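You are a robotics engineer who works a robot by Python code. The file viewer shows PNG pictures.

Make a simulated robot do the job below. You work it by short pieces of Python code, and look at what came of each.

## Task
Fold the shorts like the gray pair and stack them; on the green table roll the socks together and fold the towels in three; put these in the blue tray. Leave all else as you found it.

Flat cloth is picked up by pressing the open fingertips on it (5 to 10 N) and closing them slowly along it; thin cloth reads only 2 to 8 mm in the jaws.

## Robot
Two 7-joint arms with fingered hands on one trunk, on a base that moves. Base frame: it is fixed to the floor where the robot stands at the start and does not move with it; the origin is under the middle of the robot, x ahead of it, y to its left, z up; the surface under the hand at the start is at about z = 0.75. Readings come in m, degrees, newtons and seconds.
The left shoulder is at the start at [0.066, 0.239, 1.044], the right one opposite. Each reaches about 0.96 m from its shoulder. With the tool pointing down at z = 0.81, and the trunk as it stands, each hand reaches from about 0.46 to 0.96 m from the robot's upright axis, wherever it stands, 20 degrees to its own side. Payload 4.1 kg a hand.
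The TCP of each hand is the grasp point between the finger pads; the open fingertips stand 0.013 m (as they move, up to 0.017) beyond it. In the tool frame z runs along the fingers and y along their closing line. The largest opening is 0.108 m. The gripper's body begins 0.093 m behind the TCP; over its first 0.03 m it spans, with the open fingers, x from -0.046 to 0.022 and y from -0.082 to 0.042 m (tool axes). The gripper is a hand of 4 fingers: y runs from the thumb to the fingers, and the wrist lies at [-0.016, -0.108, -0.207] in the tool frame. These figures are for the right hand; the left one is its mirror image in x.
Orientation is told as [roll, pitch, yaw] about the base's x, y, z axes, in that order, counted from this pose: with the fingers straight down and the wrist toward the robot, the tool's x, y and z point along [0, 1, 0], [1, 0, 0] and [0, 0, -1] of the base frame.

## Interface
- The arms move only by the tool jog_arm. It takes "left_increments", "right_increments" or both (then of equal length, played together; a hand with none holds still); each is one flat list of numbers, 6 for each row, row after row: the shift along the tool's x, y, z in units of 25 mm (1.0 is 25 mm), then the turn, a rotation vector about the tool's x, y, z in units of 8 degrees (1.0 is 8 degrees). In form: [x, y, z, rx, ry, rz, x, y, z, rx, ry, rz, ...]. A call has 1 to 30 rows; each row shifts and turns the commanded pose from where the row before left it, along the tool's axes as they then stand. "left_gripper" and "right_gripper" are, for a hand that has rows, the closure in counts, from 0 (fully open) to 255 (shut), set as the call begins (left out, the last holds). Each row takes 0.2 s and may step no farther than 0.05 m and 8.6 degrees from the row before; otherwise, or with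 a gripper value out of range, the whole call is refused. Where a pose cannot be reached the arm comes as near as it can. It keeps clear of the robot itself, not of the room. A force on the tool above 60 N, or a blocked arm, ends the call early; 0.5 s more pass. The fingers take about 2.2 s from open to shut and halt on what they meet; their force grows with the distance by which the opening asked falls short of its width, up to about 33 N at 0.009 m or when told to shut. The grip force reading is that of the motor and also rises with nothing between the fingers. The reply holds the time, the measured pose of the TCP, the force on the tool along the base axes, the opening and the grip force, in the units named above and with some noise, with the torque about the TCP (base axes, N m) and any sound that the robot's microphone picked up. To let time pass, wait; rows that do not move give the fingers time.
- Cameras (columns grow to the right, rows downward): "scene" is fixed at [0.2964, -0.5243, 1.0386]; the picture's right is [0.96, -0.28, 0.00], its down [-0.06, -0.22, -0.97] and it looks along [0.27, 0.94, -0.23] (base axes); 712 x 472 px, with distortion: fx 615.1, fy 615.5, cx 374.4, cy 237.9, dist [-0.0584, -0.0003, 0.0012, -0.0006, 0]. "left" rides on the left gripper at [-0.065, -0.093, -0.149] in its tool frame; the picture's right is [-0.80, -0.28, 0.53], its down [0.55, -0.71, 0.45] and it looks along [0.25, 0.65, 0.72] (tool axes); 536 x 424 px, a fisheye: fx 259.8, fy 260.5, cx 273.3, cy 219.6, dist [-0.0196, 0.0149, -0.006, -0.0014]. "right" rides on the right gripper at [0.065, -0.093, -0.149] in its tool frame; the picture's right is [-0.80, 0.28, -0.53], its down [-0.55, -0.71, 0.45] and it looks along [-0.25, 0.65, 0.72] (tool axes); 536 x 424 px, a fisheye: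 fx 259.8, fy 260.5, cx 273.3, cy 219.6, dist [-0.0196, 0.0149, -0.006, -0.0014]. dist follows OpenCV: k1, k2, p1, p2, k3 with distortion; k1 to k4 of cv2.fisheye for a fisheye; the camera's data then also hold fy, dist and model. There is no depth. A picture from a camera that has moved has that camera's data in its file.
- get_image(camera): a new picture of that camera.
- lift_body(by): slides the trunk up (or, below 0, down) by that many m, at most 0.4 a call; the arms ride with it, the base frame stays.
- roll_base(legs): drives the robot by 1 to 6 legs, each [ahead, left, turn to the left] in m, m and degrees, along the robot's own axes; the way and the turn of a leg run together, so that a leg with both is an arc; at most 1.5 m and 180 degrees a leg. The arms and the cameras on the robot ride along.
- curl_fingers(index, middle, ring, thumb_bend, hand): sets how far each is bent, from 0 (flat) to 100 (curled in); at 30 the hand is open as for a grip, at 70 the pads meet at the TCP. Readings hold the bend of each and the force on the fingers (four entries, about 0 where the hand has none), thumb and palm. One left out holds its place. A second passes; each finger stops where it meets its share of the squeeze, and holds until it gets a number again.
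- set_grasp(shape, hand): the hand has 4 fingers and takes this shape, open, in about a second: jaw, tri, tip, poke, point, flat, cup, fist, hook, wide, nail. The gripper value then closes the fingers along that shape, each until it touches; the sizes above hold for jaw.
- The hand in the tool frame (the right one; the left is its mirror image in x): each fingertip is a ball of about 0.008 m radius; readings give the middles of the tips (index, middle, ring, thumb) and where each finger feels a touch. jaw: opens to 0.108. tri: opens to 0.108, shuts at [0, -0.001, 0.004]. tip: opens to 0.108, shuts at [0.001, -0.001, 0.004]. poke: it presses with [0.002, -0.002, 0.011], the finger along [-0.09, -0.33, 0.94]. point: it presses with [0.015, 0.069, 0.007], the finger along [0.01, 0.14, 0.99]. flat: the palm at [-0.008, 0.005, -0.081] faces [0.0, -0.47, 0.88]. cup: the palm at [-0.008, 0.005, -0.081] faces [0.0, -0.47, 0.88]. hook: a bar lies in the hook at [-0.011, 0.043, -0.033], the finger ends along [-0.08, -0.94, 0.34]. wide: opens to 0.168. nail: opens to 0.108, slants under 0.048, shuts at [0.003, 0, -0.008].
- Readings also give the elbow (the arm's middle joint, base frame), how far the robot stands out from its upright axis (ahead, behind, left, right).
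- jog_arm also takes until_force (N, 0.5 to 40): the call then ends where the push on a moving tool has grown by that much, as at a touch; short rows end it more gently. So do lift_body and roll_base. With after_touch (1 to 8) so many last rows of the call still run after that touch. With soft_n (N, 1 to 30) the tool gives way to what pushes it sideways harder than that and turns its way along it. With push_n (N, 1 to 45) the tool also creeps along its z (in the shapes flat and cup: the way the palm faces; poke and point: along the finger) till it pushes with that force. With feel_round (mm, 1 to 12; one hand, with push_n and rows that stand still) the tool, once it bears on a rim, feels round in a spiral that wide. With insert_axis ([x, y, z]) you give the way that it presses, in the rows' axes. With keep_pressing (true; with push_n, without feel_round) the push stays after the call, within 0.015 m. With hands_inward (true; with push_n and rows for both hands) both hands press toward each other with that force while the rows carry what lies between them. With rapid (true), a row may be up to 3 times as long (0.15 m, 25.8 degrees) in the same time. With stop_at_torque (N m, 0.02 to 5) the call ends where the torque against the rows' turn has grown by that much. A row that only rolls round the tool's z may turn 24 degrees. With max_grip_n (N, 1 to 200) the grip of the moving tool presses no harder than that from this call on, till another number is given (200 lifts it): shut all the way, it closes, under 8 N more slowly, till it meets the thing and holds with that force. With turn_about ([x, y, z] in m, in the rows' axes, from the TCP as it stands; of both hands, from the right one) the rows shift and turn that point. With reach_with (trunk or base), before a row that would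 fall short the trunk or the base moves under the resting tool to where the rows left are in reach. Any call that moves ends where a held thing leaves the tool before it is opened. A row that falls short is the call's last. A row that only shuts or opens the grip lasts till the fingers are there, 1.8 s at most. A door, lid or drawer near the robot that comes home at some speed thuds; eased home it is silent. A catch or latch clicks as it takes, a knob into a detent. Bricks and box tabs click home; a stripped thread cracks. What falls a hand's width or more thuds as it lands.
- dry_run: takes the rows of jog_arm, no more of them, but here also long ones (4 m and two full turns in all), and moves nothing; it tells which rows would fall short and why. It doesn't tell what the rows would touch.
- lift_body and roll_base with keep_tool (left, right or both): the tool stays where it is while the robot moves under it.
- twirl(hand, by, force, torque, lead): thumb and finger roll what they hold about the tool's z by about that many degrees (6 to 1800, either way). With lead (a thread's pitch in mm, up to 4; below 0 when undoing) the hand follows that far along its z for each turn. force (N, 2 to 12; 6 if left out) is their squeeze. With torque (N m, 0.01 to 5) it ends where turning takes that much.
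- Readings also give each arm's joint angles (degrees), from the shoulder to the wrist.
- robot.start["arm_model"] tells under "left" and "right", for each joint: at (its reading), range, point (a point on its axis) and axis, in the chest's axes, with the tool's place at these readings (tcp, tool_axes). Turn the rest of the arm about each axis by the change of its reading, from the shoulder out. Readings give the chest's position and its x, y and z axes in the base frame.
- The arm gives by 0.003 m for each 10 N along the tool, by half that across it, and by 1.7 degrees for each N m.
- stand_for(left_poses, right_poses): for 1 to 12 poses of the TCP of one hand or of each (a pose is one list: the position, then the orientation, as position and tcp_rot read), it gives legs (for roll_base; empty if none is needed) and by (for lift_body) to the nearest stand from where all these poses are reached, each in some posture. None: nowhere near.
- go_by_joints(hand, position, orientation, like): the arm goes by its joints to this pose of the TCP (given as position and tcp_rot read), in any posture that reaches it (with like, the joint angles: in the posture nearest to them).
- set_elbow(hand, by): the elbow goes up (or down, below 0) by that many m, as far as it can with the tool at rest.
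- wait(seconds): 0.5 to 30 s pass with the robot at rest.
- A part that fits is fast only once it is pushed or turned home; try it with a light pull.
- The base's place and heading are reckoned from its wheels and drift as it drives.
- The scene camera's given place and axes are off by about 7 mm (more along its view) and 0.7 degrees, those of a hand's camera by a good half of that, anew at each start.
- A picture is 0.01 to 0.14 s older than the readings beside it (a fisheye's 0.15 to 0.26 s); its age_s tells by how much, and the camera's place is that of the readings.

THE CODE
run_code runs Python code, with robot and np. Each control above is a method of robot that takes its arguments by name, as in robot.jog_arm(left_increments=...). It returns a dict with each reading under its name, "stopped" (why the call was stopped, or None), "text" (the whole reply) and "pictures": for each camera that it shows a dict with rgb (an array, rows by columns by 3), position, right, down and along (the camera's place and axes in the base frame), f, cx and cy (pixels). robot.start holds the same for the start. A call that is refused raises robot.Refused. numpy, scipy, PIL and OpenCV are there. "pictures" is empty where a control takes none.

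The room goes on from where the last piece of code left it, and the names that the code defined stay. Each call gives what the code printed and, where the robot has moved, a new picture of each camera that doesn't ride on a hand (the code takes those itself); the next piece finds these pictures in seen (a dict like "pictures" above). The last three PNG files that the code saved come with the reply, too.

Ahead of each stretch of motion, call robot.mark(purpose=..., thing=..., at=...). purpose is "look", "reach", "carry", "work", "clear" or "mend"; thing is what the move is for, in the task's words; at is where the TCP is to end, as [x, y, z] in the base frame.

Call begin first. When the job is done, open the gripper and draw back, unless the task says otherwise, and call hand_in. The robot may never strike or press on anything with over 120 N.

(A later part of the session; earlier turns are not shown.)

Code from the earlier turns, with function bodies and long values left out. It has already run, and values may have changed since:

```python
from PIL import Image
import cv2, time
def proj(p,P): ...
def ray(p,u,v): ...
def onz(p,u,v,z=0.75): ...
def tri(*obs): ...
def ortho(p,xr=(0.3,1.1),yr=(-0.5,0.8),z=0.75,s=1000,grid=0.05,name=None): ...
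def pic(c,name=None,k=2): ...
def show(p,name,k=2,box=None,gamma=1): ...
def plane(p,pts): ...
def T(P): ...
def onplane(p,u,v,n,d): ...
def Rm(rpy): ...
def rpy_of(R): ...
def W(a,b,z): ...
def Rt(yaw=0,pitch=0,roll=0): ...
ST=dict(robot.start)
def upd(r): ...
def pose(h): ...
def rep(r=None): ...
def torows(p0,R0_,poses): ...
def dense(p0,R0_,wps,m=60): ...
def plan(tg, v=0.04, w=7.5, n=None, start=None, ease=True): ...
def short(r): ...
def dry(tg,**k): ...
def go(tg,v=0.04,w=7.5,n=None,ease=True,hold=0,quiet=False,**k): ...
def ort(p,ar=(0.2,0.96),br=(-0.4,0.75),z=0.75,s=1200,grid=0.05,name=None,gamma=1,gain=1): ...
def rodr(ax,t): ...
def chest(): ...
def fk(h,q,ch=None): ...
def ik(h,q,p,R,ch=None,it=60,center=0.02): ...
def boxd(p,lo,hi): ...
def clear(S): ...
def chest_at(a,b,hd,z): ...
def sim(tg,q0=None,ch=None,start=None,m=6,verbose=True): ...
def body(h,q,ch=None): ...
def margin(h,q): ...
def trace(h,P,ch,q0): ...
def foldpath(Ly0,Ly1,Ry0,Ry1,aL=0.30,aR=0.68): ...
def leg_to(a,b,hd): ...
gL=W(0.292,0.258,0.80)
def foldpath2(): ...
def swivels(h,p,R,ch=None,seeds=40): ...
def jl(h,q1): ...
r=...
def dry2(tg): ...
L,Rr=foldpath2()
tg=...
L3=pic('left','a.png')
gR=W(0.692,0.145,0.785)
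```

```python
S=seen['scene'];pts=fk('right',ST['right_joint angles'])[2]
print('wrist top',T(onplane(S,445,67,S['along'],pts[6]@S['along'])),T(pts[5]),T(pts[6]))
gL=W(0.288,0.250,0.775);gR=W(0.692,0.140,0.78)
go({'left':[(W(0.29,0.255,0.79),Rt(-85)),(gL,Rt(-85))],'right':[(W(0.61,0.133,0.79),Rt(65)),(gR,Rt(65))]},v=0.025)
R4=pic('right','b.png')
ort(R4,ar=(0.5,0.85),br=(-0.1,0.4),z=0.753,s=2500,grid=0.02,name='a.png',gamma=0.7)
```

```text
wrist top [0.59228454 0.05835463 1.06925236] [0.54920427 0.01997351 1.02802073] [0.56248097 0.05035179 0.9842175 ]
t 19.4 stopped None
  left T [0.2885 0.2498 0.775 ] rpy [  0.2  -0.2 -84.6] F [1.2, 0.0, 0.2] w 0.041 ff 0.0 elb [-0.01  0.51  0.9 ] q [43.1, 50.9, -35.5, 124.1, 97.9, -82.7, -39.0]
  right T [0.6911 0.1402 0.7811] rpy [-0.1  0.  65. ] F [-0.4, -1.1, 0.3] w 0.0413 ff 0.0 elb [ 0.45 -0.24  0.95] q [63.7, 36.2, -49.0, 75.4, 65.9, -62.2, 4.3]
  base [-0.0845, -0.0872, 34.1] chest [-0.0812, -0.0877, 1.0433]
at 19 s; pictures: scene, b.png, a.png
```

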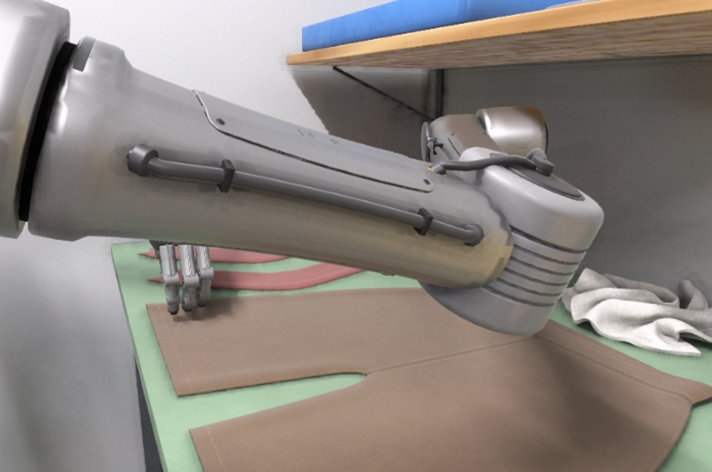

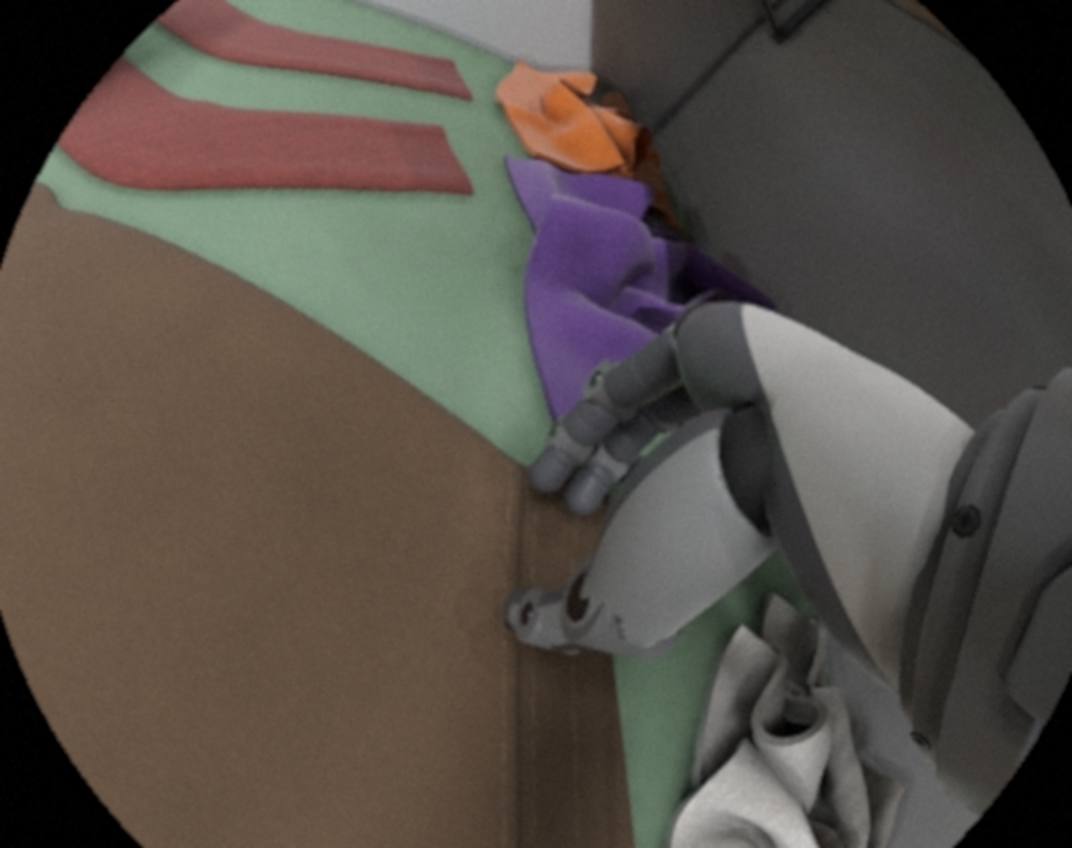

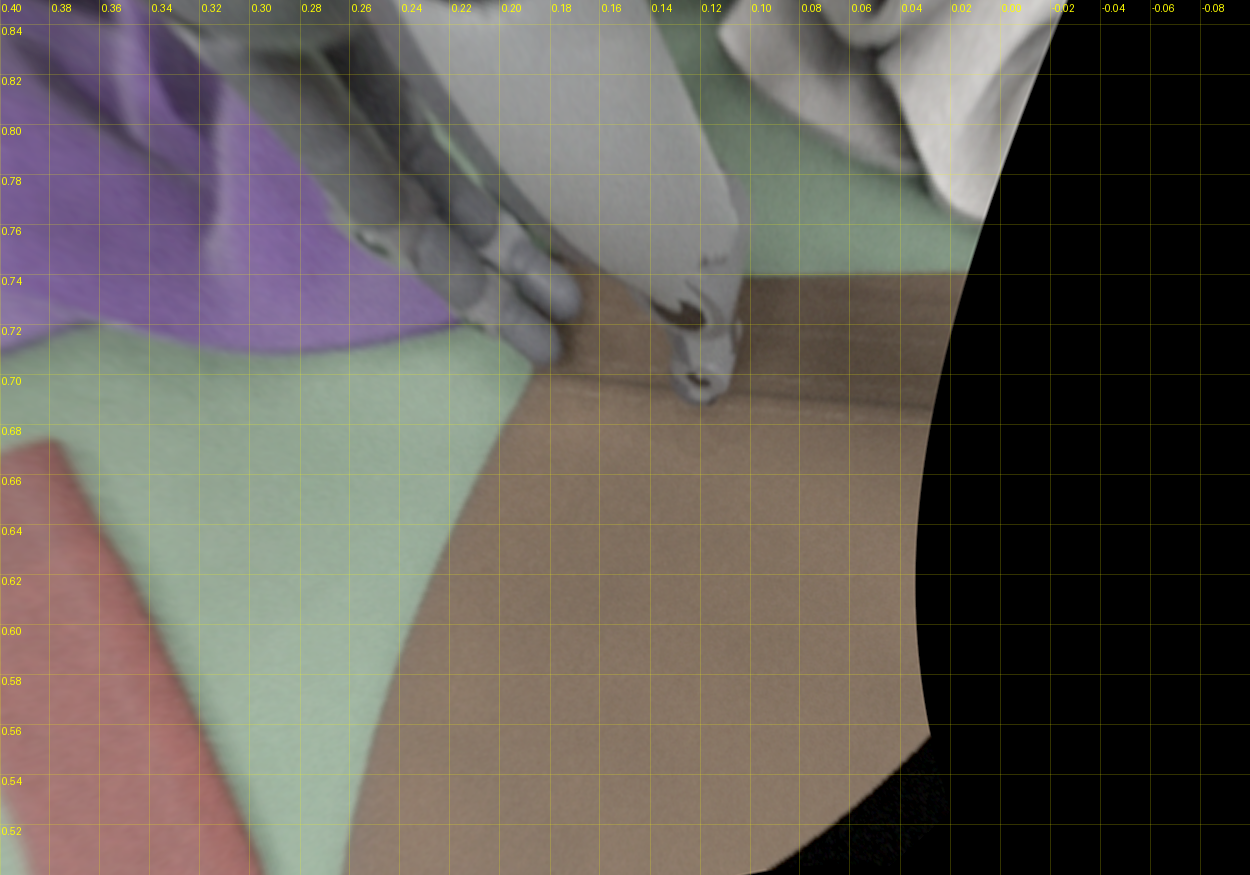

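```python
robot.mark(purpose="work",thing="shorts",at=list(W(0.288,0.25,0.765)))
r=go({'left':[(W(0.288,0.250,0.770),Rt(-85,-1.5))],'right':[(W(0.694,0.143,0.770),Rt(65,-1.5))]},n=1,hold=5,push_n=7)
print(r['text'])
```

```text
t 20.7 stopped None
  left T [0.2878 0.2498 0.7638] rpy [  0.3  -1.3 -85.1] F [1.3, -0.6, 7.3] w 0.0413 ff 0.0 elb [-0.01  0.51  0.89] q [41.7, 50.6, -35.7, 123.2, 97.7, -82.0, -41.2]
  right T [0.6942 0.1431 0.7649] rpy [-0.3 -1.5 65. ] F [-0.6, -0.9, 6.9] w 0.0413 ff 0.1 elb [ 0.45 -0.24  0.94] q [62.2, 35.3, -49.0, 74.3, 64.7, -59.4, 3.3]
  base [-0.0845, -0.0872, 34.1] chest [-0.082, -0.0884, 1.0435]
t: 20.7
left_position: [0.2442, 0.2926, 0.7638]
left_tcp_rot: [0.3, -1.3, -75.9]
left_wrist_force: [1.3, -0.6, 7.3]
left_mean force: [1.19, -0.65, 3.66]
left_moment: [0.04, 0.41, -0.29]
left_gripper_width: 0.0413
left_finger_force: 0.0
left_shape: jaw
left_bend: [55.0, 55.0, 55.0, 54.0]
left_finger forces: [0.0, 0.0, 0.0, 0.0, 0.0, 0.0]
left_fingertips: [[-0.0086, 0.0285, 0.0038], [0.0102, 0.0282, 0.004], [0.0276, 0.0283, -0.0005], [0.0022, -0.0289, 0.0022]]
left_joint angles: [41.7, 50.6, -35.7, 123.2, 97.7, -82.0, -41.2]
left_elbow: [-0.092, 0.498, 0.888]
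right_position: [0.6624, 0.2522, 0.7649]
right_tcp_rot: [-0.3, -1.5, 74.2]
right_wrist_force: [-0.6, -0.9, 6.9]
right_mean force: [0.12, -1.0, 3.02]
right_moment: [-0.04, 0.04, 0.02]
right_gripper_width: 0.0413
right_finger_force: 0.1
right_shape: jaw
right_bend: [56.0, 55.0, 55.0, 54.0]
right_finger forces: [0.0, 0.0, 0.0, 0.0, 0.1, 0.0]
right_fingertips: [[0.0084, 0.0269, 0.0038], [-0.0104, 0.0284, 0.0039], [-0.0273, 0.0281, -0.0005], [-0.0016, -0.0295, 0.0027]]
right_joint angles: [62.2, 35.3, -49.0, 74.3, 64.7, -59.4, 3.3]
right_elbow: [0.478, -0.162, 0.935]
left joints allow a turn about the tool's z of: [170.0, -120.0]
right joints allow a turn about the tool's z of: [120.0, -40.0]
trunk travel left (down, up): [-0.55, 0.39]
robot x, y, heading: [-0.0845, -0.0872, 34.1]
stands out: [0.88, 0.29, 0.57, 0.46]
chest position: [-0.082, -0.0884, 1.0435]
chest axes: [[0.8299, 0.5579, -0.0036], [-0.5579, 0.8299, -0.0002], [0.0029, 0.0022, 1.0]]
at 21 s; pictures: scene
```

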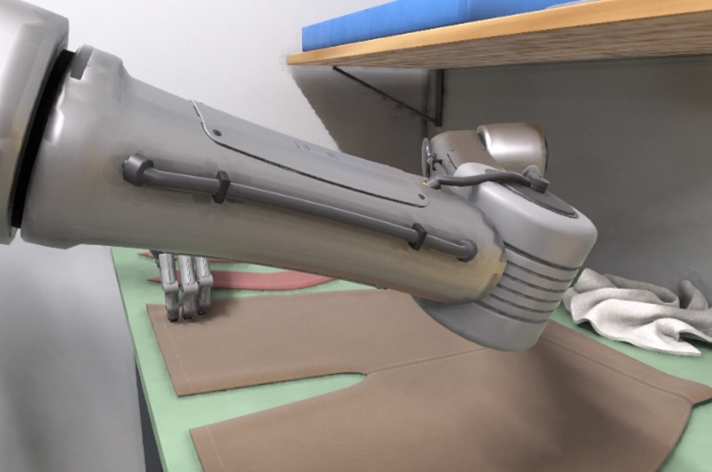

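```python
def rowsy(d,n,hold): return [0,d/0.025/n,0,0,0,0]*n+[0.]*6*hold
r=robot.jog_arm(left_increments=rowsy(0.014,4,4),right_increments=rowsy(-0.014,4,4),left_gripper=255,right_gripper=255,push_n=7)
rep(r);print(r['left_fingertips'],r['right_fingertips'],r['left_finger forces'],r['right_finger forces'])
time.sleep(0.3)
def both(k=3,box=(130,130,430,400)):
    global LP,RP
    LP=pic('left');RP=pic('right')
    a=Image.fromarray(LP['rgb']).crop((536-box[2]+30,box[1],536-box[0]+30,box[3])) ;b=Image.fromarray((255*(RP['rgb']/255.)**0.75).astype(np.uint8)).crop(box)
    I=Image.new('RGB',(a.width+b.width,a.height));I.paste(a,(0,0));I.paste(b,(a.width,0));I.resize((int(I.width*k),int(I.height*k)),Image.LANCZOS).save('both.png')
both(2.6)
```

```text
t 22.8 stopped None
  left T [0.2895 0.235  0.7644] rpy [  0.4  -1.3 -85.2] F [3.0, -2.1, 8.3] w 0.0023 ff 0.0 elb [-0.    0.5   0.88] q [42.3, 49.2, -36.7, 123.9, 96.5, -81.6, -39.4]
  right T [0.6887 0.1314 0.7661] rpy [-0.3 -1.7 65. ] F [0.9, 2.5, 8.4] w 0.0 ff 17.7 elb [ 0.45 -0.25  0.93] q [60.8, 37.0, -48.5, 77.4, 64.3, -59.7, 4.2]
  base [-0.0845, -0.0873, 34.1] chest [-0.083, -0.089, 1.0434]
[[-0.0089, 0.006, 0.0056], [0.0103, 0.0058, 0.0038], [0.0269, 0.0012, 0.0011], [0.0002, -0.0162, 0.004]] [[0.0094, 0.0048, 0.0045], [-0.0085, 0.0046, 0.0048], [-0.027, 0.0009, 0.0014], [0.0002, -0.0161, 0.0044]] [0.0, 0.0, 0.0, 0.0, 0.0, 0.0] [0.1, 0.1, 0.1, 0.1, 0.1, 0.0]
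at 23 s; pictures: scene, both.png
```

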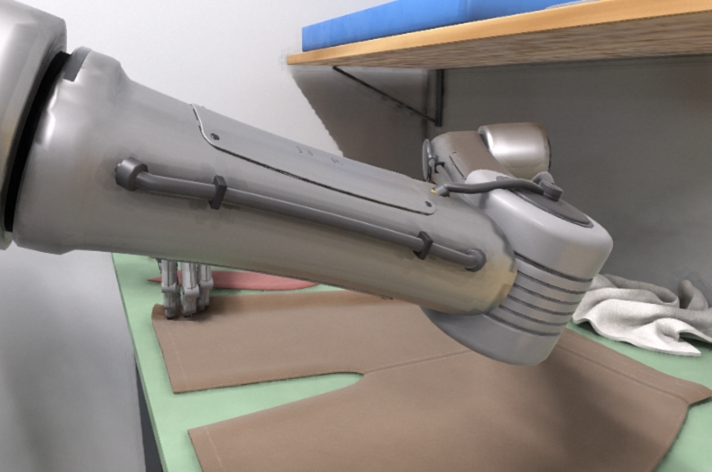

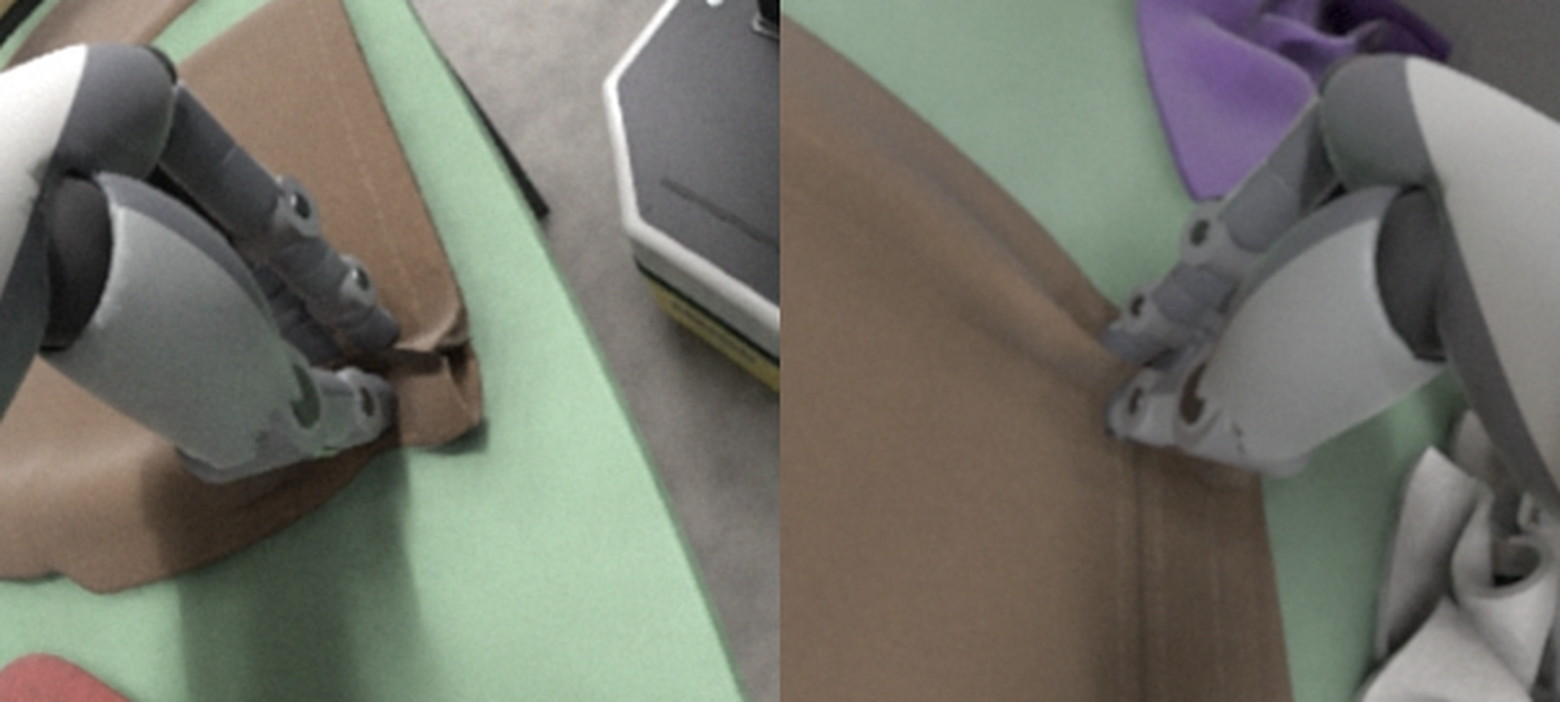

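```python
def foldp(f):
    ph=f*np.pi;c=(1-np.cos(ph))/2
    bl=0.235+(-0.262-0.235)*(0.35*f+0.65*c);br=0.131+(-0.125-0.131)*(0.35*f+0.65*c)
    return (W(0.29+0.014*f,bl,0.766+0.012*f+0.17*np.sin(ph)),Rt(-85-7*f,-1.5+14*f)),(W(0.689+0.008*f,br,0.767+0.014*f+0.085*np.sin(ph)),Rt(65+20*f,-2-33*min(1,f*2.5)))
FP=[foldp(f) for f in np.linspace(0,1,11)[1:]]
tg={'left':[x[0] for x in FP],'right':[x[1] for x in FP]}
dry2(tg);sim(tg,verbose=2,m=2)
```

```text
every row is in reach
0 {'left': ([43, 50, -38, 124, 97, -81, -39], [-0.0, 0.5, 0.89]), 'right': ([61, 37, -49, 77, 64, -60, 4], [0.45, -0.25, 0.93])}
1 {'left': ([50, 50, -38, 126, 101, -82, -32], [0.03, 0.5, 0.92]), 'right': ([57, 41, -45, 84, 66, -54, 2], [0.44, -0.29, 0.93])}
2 {'left': ([59, 48, -40, 128, 103, -82, -24], [0.07, 0.5, 0.96]), 'right': ([53, 46, -40, 89, 69, -48, -2], [0.43, -0.33, 0.92])}
3 {'left': ([67, 43, -43, 129, 104, -81, -15], [0.12, 0.47, 0.99]), 'right': ([48, 50, -35, 93, 76, -42, -10], [0.42, -0.37, 0.91])}
4 {'left': ([76, 37, -47, 128, 102, -79, -6], [0.17, 0.44, 1.02]), 'right': ([42, 52, -28, 95, 88, -37, -22], [0.4, -0.4, 0.9])}
5 {'left': ([83, 29, -51, 126, 99, -77, 0], [0.21, 0.38, 1.05]), 'right': ([40, 55, -24, 94, 97, -41, -30], [0.4, -0.42, 0.91])}
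6 {'left': ([88, 20, -56, 121, 95, -74, 5], [0.24, 0.33, 1.06]), 'right': ([37, 56, -19, 92, 103, -46, -37], [0.39, -0.43, 0.9])}
7 {'left': ([91, 12, -62, 116, 91, -71, 7], [0.26, 0.27, 1.07]), 'right': ([35, 56, -14, 89, 108, -52, -44], [0.38, -0.44, 0.9])}
8 {'left': ([93, 4, -67, 109, 87, -68, 8], [0.27, 0.21, 1.06]), 'right': ([33, 55, -10, 85, 111, -57, -51], [0.37, -0.44, 0.89])}
9 {'left': ([94, -3, -73, 103, 84, -65, 8], [0.27, 0.17, 1.05]), 'right': ([32, 54, -8, 81, 113, -63, -57], [0.37, -0.44, 0.88])}
10 {'left': ([93, -8, -78, 96, 82, -61, 6], [0.27, 0.14, 1.03]), 'right': ([31, 52, -6, 76, 113, -68, -62], [0.37, -0.43, 0.87])}
err {'left': np.float64(0.0), 'right': np.float64(0.0)} clear {'left': (np.float64(0.066), 'palm-table', 0.0), 'right': (np.float64(0.057), 'wrist-shelf', 2.0)} mutual (np.float64(0.011), 'palm/upper', 10.0)
at 24 s; pictures: scene
```

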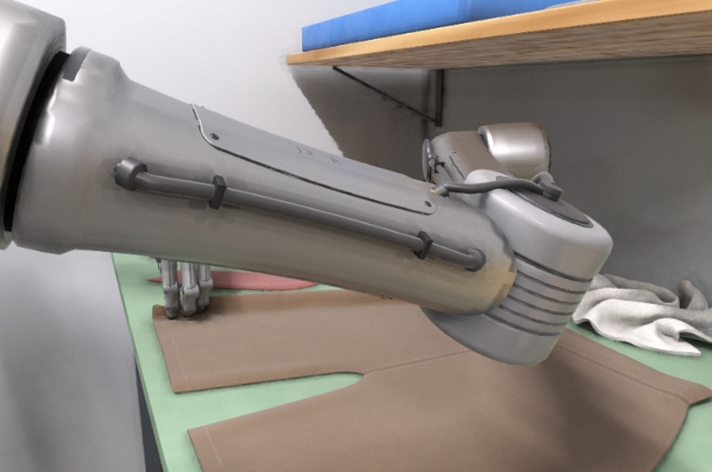

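```python
robot.mark(purpose="work",thing="shorts",at=list(FP[-1][0][0]))
go({'left':[x[0] for x in FP[:4]],'right':[x[1] for x in FP[:4]]},v=0.02,w=5)
time.sleep(0.3)
LP=pic('left','a.png');RP=pic('right','b.png')
```

```text
t 27.6 stopped None
  left T [0.297  0.0542 0.9286] rpy [ -0.5   3.8 -87.8] F [2.2, 0.0, -1.6] w 0.0 ff 33.7 elb [0.17 0.42 0.99] q [71.2, 32.2, -41.5, 128.7, 99.7, -85.6, -4.8]
  right T [0.6921 0.0364 0.8487] rpy [  0.3 -34.7  72.6] F [0.3, -1.1, -2.2] w 0.0 ff 32.2 elb [ 0.4 -0.4  0.9] q [41.0, 52.4, -27.1, 95.8, 86.9, -38.1, -21.2]
  base [-0.0845, -0.0872, 34.1] chest [-0.0807, -0.089, 1.0433]
at 28 s; pictures: scene, a.png, b.png
```

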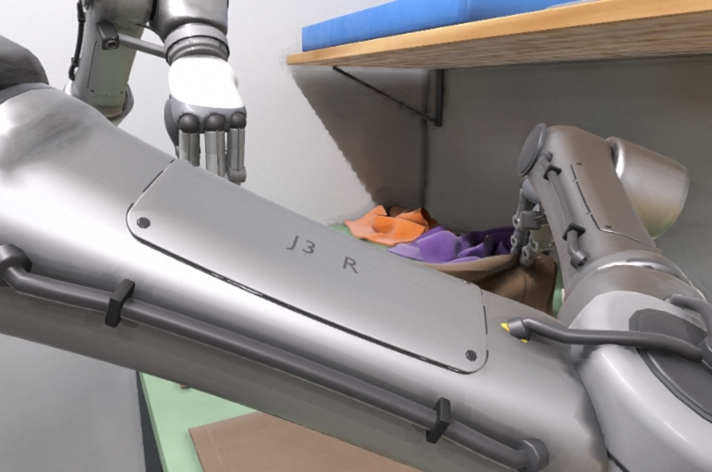

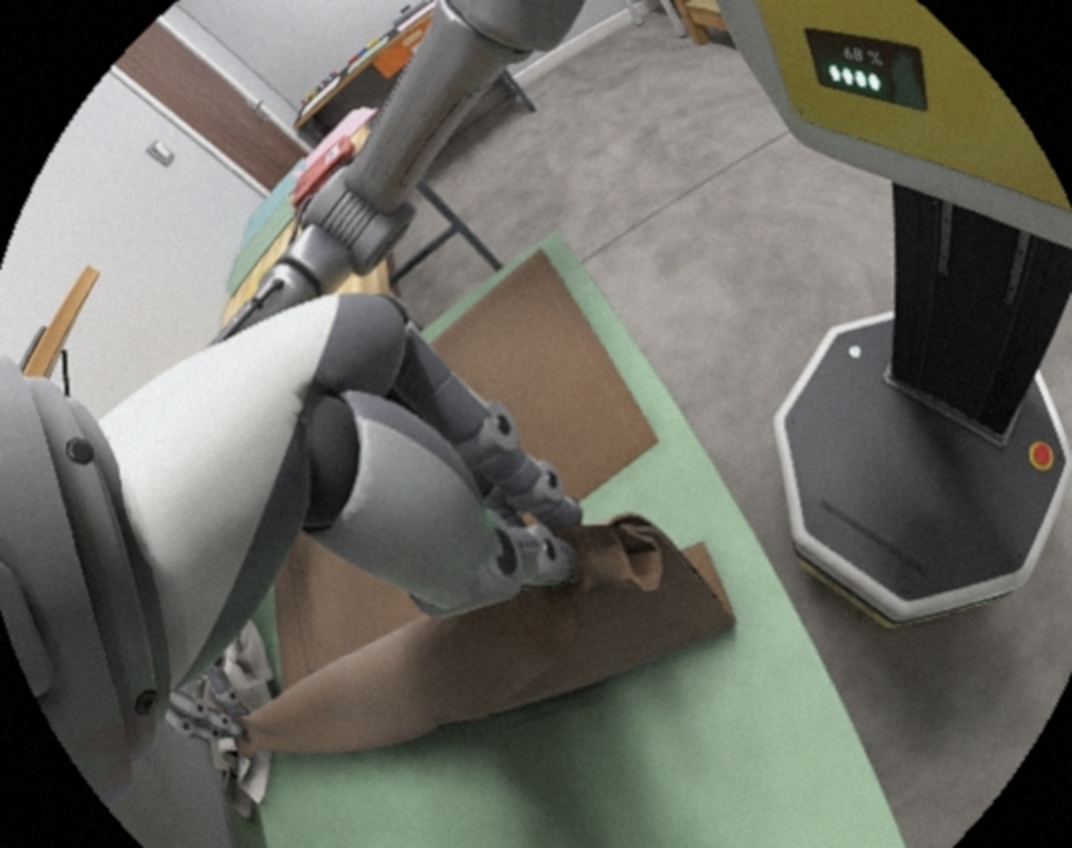

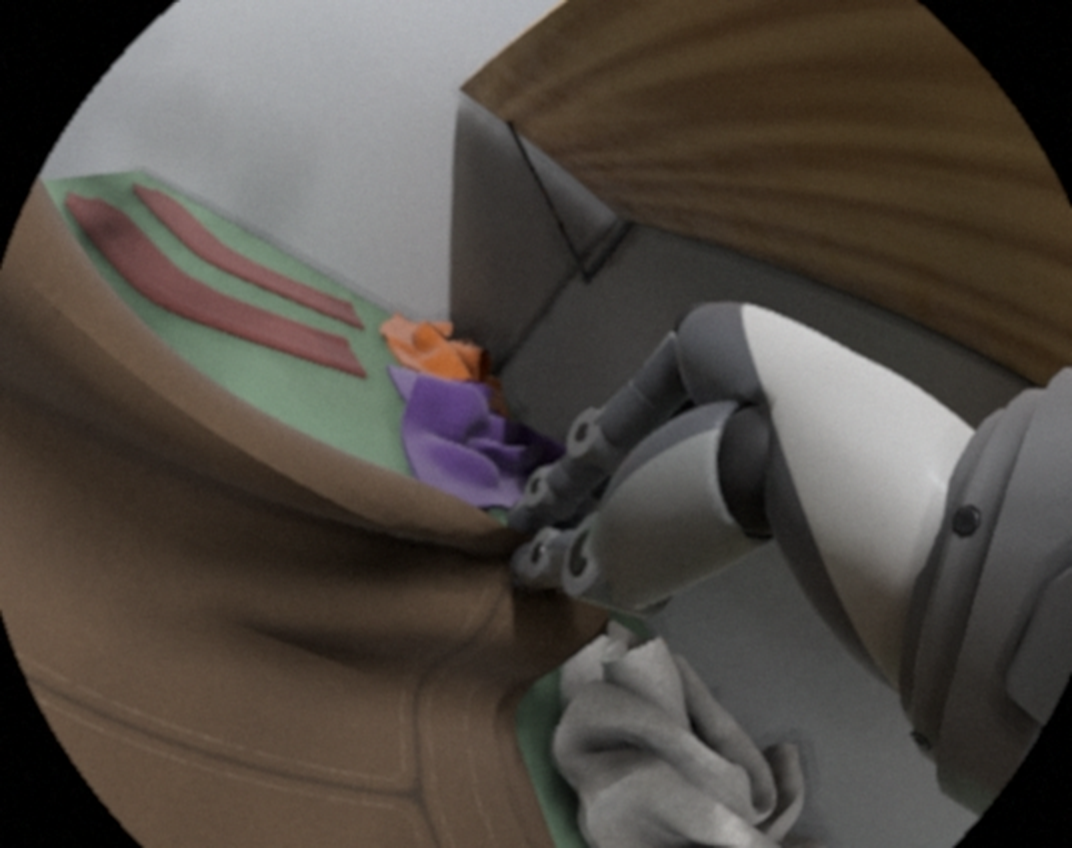

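```python
def second(yR,pL,pR=-35):
    L=[];Rr=[]
    for f in np.linspace(0.5,1,6):
        a,b=foldp(f);g=(f-0.4)/0.6
        L.append((a[0],Rt(-87.8-4*g,4+(pL-4)*g)));Rr.append((b[0],Rt(73+(yR-73)*g,-35+(pR+35)*g)))
    return {'left':L,'right':Rr}
for yR,pL,pR in [(85,12,-35),(75,5,-35),(75,5,-25),(85,5,-25),(85,5,-15),(75,8,-20)]:
    print(yR,pL,pR);q=sim(second(yR,pL,pR),m=2)[0];print(np.round(T(fk('right',q['right'])[2][3]),2))
```

```text
85 12 -35
err {'left': np.float64(0.0), 'right': np.float64(0.0)} clear {'left': (np.float64(0.07), 'palm-table', 6.0), 'right': (np.float64(0.063), 'wr2-table', 6.0)} mutual (np.float64(0.011), 'palm/upper', 6.0)
[ 0.37 -0.43  0.86]
75 5 -35
err {'left': np.float64(0.0), 'right': np.float64(0.0)} clear {'left': (np.float64(0.074), 'palm-table', 6.0), 'right': (np.float64(0.063), 'wr2-table', 6.0)} mutual (np.float64(0.037), 'palm/upper', 6.0)
[ 0.34 -0.46  0.86]
75 5 -25
err {'left': np.float64(0.0), 'right': np.float64(0.0)} clear {'left': (np.float64(0.074), 'palm-table', 6.0), 'right': (np.float64(0.064), 'wrist-shelf', 2.0)} mutual (np.float64(0.044), 'palm/upper', 5.5)
[ 0.36 -0.47  0.89]
85 5 -25
err {'left': np.float64(0.0), 'right': np.float64(0.0)} clear {'left': (np.float64(0.074), 'palm-table', 6.0), 'right': (np.float64(0.064), 'wrist-shelf', 2.0)} mutual (np.float64(0.027), 'palm/upper', 5.5)
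[ 0.38 -0.44  0.89]
85 5 -15
err {'left': np.float64(0.0), 'right': np.float64(0.0)} clear {'left': (np.float64(0.074), 'palm-table', 6.0), 'right': (np.float64(0.052), 'wrist-shelf', 2.0)} mutual (np.float64(0.033), 'palm/upper', 5.0)
[ 0.39 -0.44  0.92]
75 8 -20
err {'left': np.float64(0.0), 'right': np.float64(0.0)} clear {'left': (np.float64(0.073), 'palm-table', 6.0), 'right': (np.float64(0.058), 'wrist-shelf', 2.0)} mutual (np.float64(0.044), 'palm/upper', 5.5)
[ 0.37 -0.47  0.91]
at 28 s; pictures: none, as the robot has not moved
```

```python
go(second(77,6,-22),v=0.02,w=5)
time.sleep(0.3)
LP=pic('left','a.png');RP=pic('right','b.png')
```

```text
t 32.3 stopped None
  left T [ 0.3039 -0.2611  0.7766] rpy [  0.2   6.3 -92. ] F [2.3, 0.7, 0.9] w 0.0 ff 33.5 elb [0.27 0.16 1.04] q [94.1, -4.4, -81.9, 100.9, 80.8, -50.8, 8.5]
  right T [ 0.6974 -0.1247  0.7806] rpy [  0.1 -22.3  77. ] F [0.4, -1.6, 1.7] w 0.0 ff 33.1 elb [ 0.37 -0.47  0.92] q [33.4, 61.8, -20.7, 88.2, 104.6, -53.9, -43.0]
  base [-0.0845, -0.0872, 34.1] chest [-0.0801, -0.091, 1.0433]
at 32 s; pictures: scene, a.png, b.png
```

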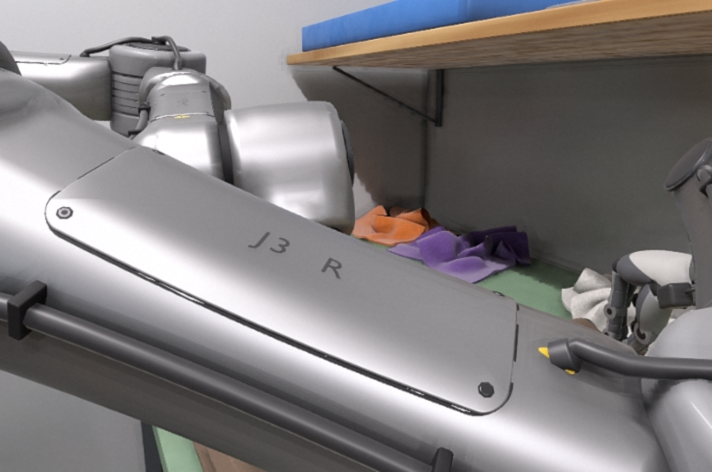

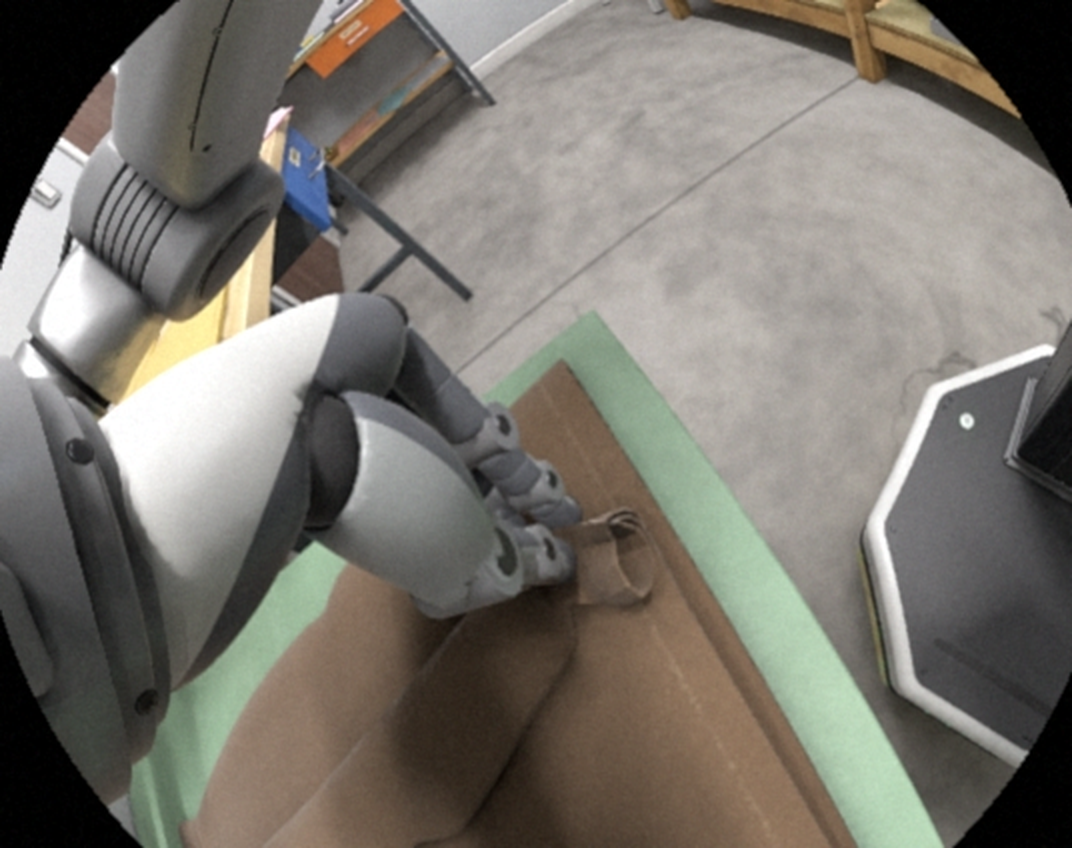

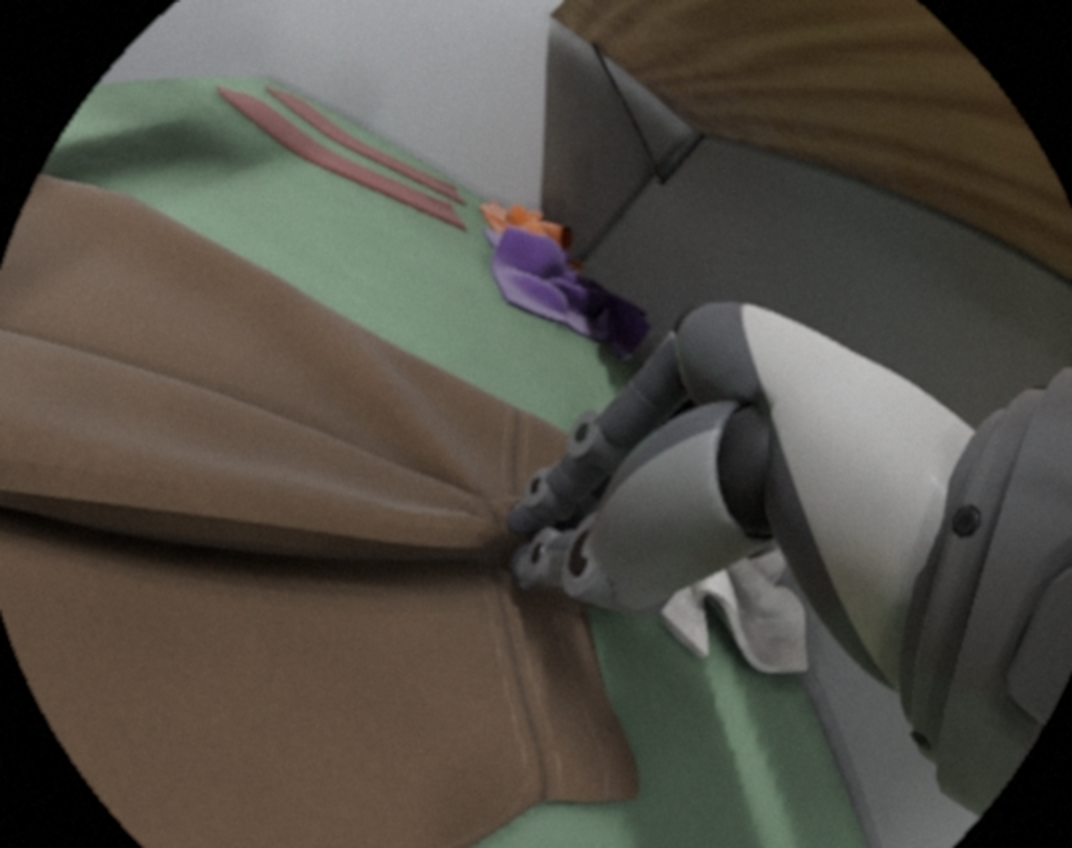

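```python
ort(LP,ar=(0.2,0.8),br=(-0.42,0.1),z=0.76,s=1700,name='a.png');ort(RP,ar=(0.2,0.8),br=(-0.42,0.1),z=0.76,s=1700,name='b.png',gamma=0.75)
```

```text
at 32 s; pictures: a.png, b.png
```

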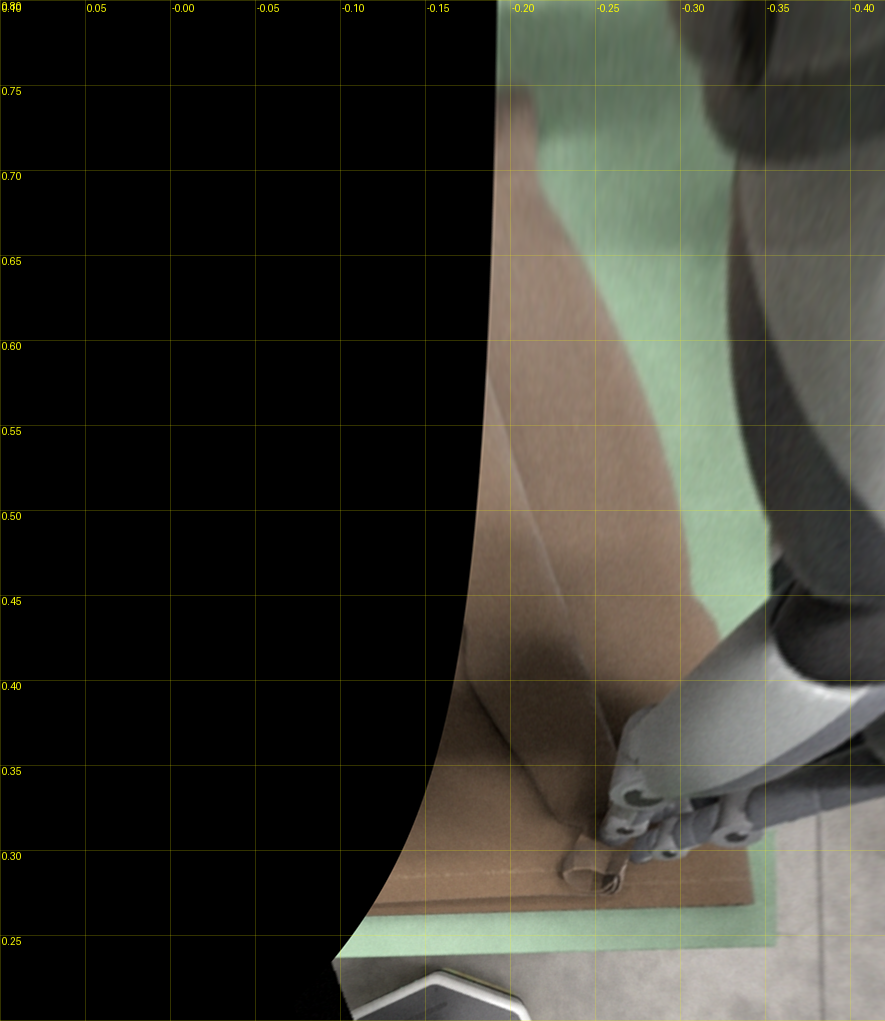

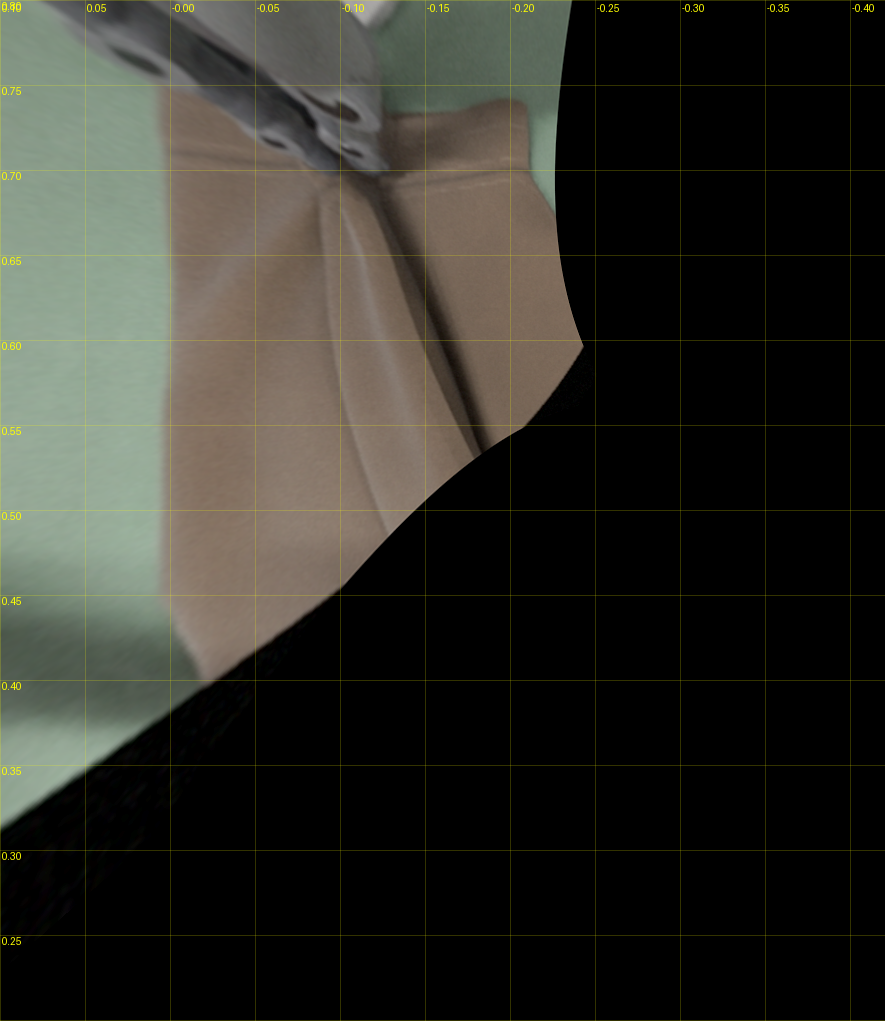

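```python
go({'left':[(W(0.300,-0.281,0.782),Rt(-92,10))],'right':[(W(0.694,-0.146,0.785),Rt(75,-26))]},n=4,quiet=True)
robot.mark(purpose="clear",thing="shorts",at=list(W(0.30,-0.30,0.785)))
go({'left':[(W(0.300,-0.295,0.786),Rt(-92,3))],'right':[(W(0.692,-0.175,0.800),Rt(72,-15))]},n=7,left_gripper=90,right_gripper=90)
time.sleep(0.3)
LP=pic('left','a.png');RP=pic('right','b.png')
```

```text
t 35.5 stopped None
  left T [ 0.3001 -0.2953  0.7862] rpy [ -0.2   2.9 -92. ] F [2.1, -0.6, -0.2] w 0.0686 ff 0.0 elb [0.27 0.13 1.1 ] q [105.7, -6.0, -87.4, 98.3, 88.0, -36.0, 10.6]
  right T [ 0.6917 -0.1751  0.8   ] rpy [ -0.1 -15.1  72. ] F [-0.2, 0.5, -0.8] w 0.0694 ff 0.0 elb [ 0.36 -0.5   0.95] q [32.2, 69.7, -22.2, 93.6, 101.1, -54.0, -33.2]
  base [-0.0845, -0.0872, 34.1] chest [-0.0802, -0.0914, 1.043]
at 35 s; pictures: scene, a.png, b.png
```

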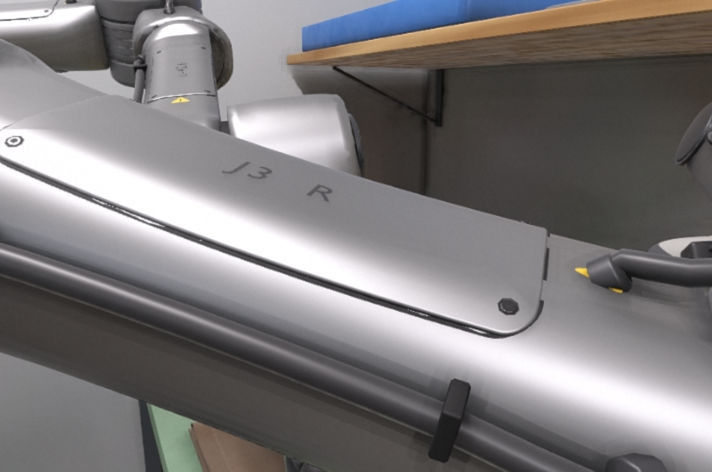

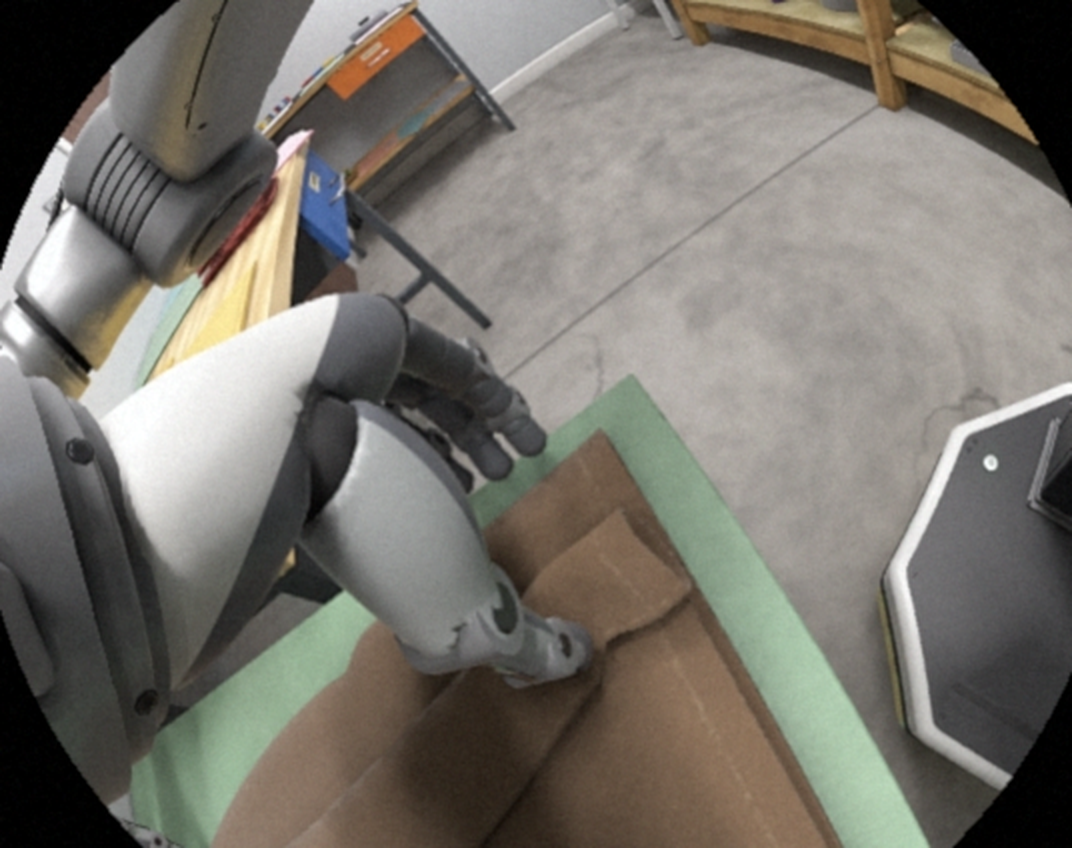

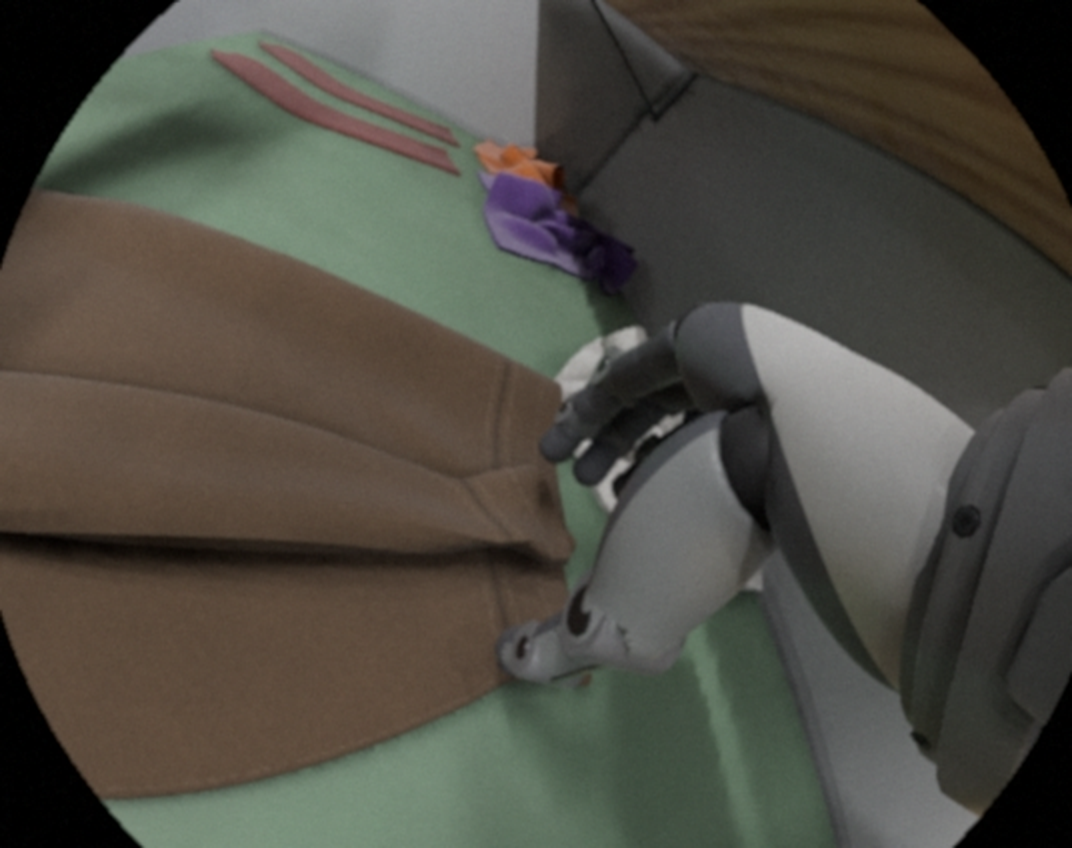

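```python
ort(LP,ar=(0.2,0.8),br=(-0.42,0.1),z=0.762,s=1700,name='a.png');ort(RP,ar=(0.2,0.8),br=(-0.42,0.1),z=0.762,s=1700,name='b.png',gamma=0.75)
show(LP,'c.png',6,box=(200,200,420,400))
```

```text
at 35 s; pictures: a.png, b.png, c.png
```

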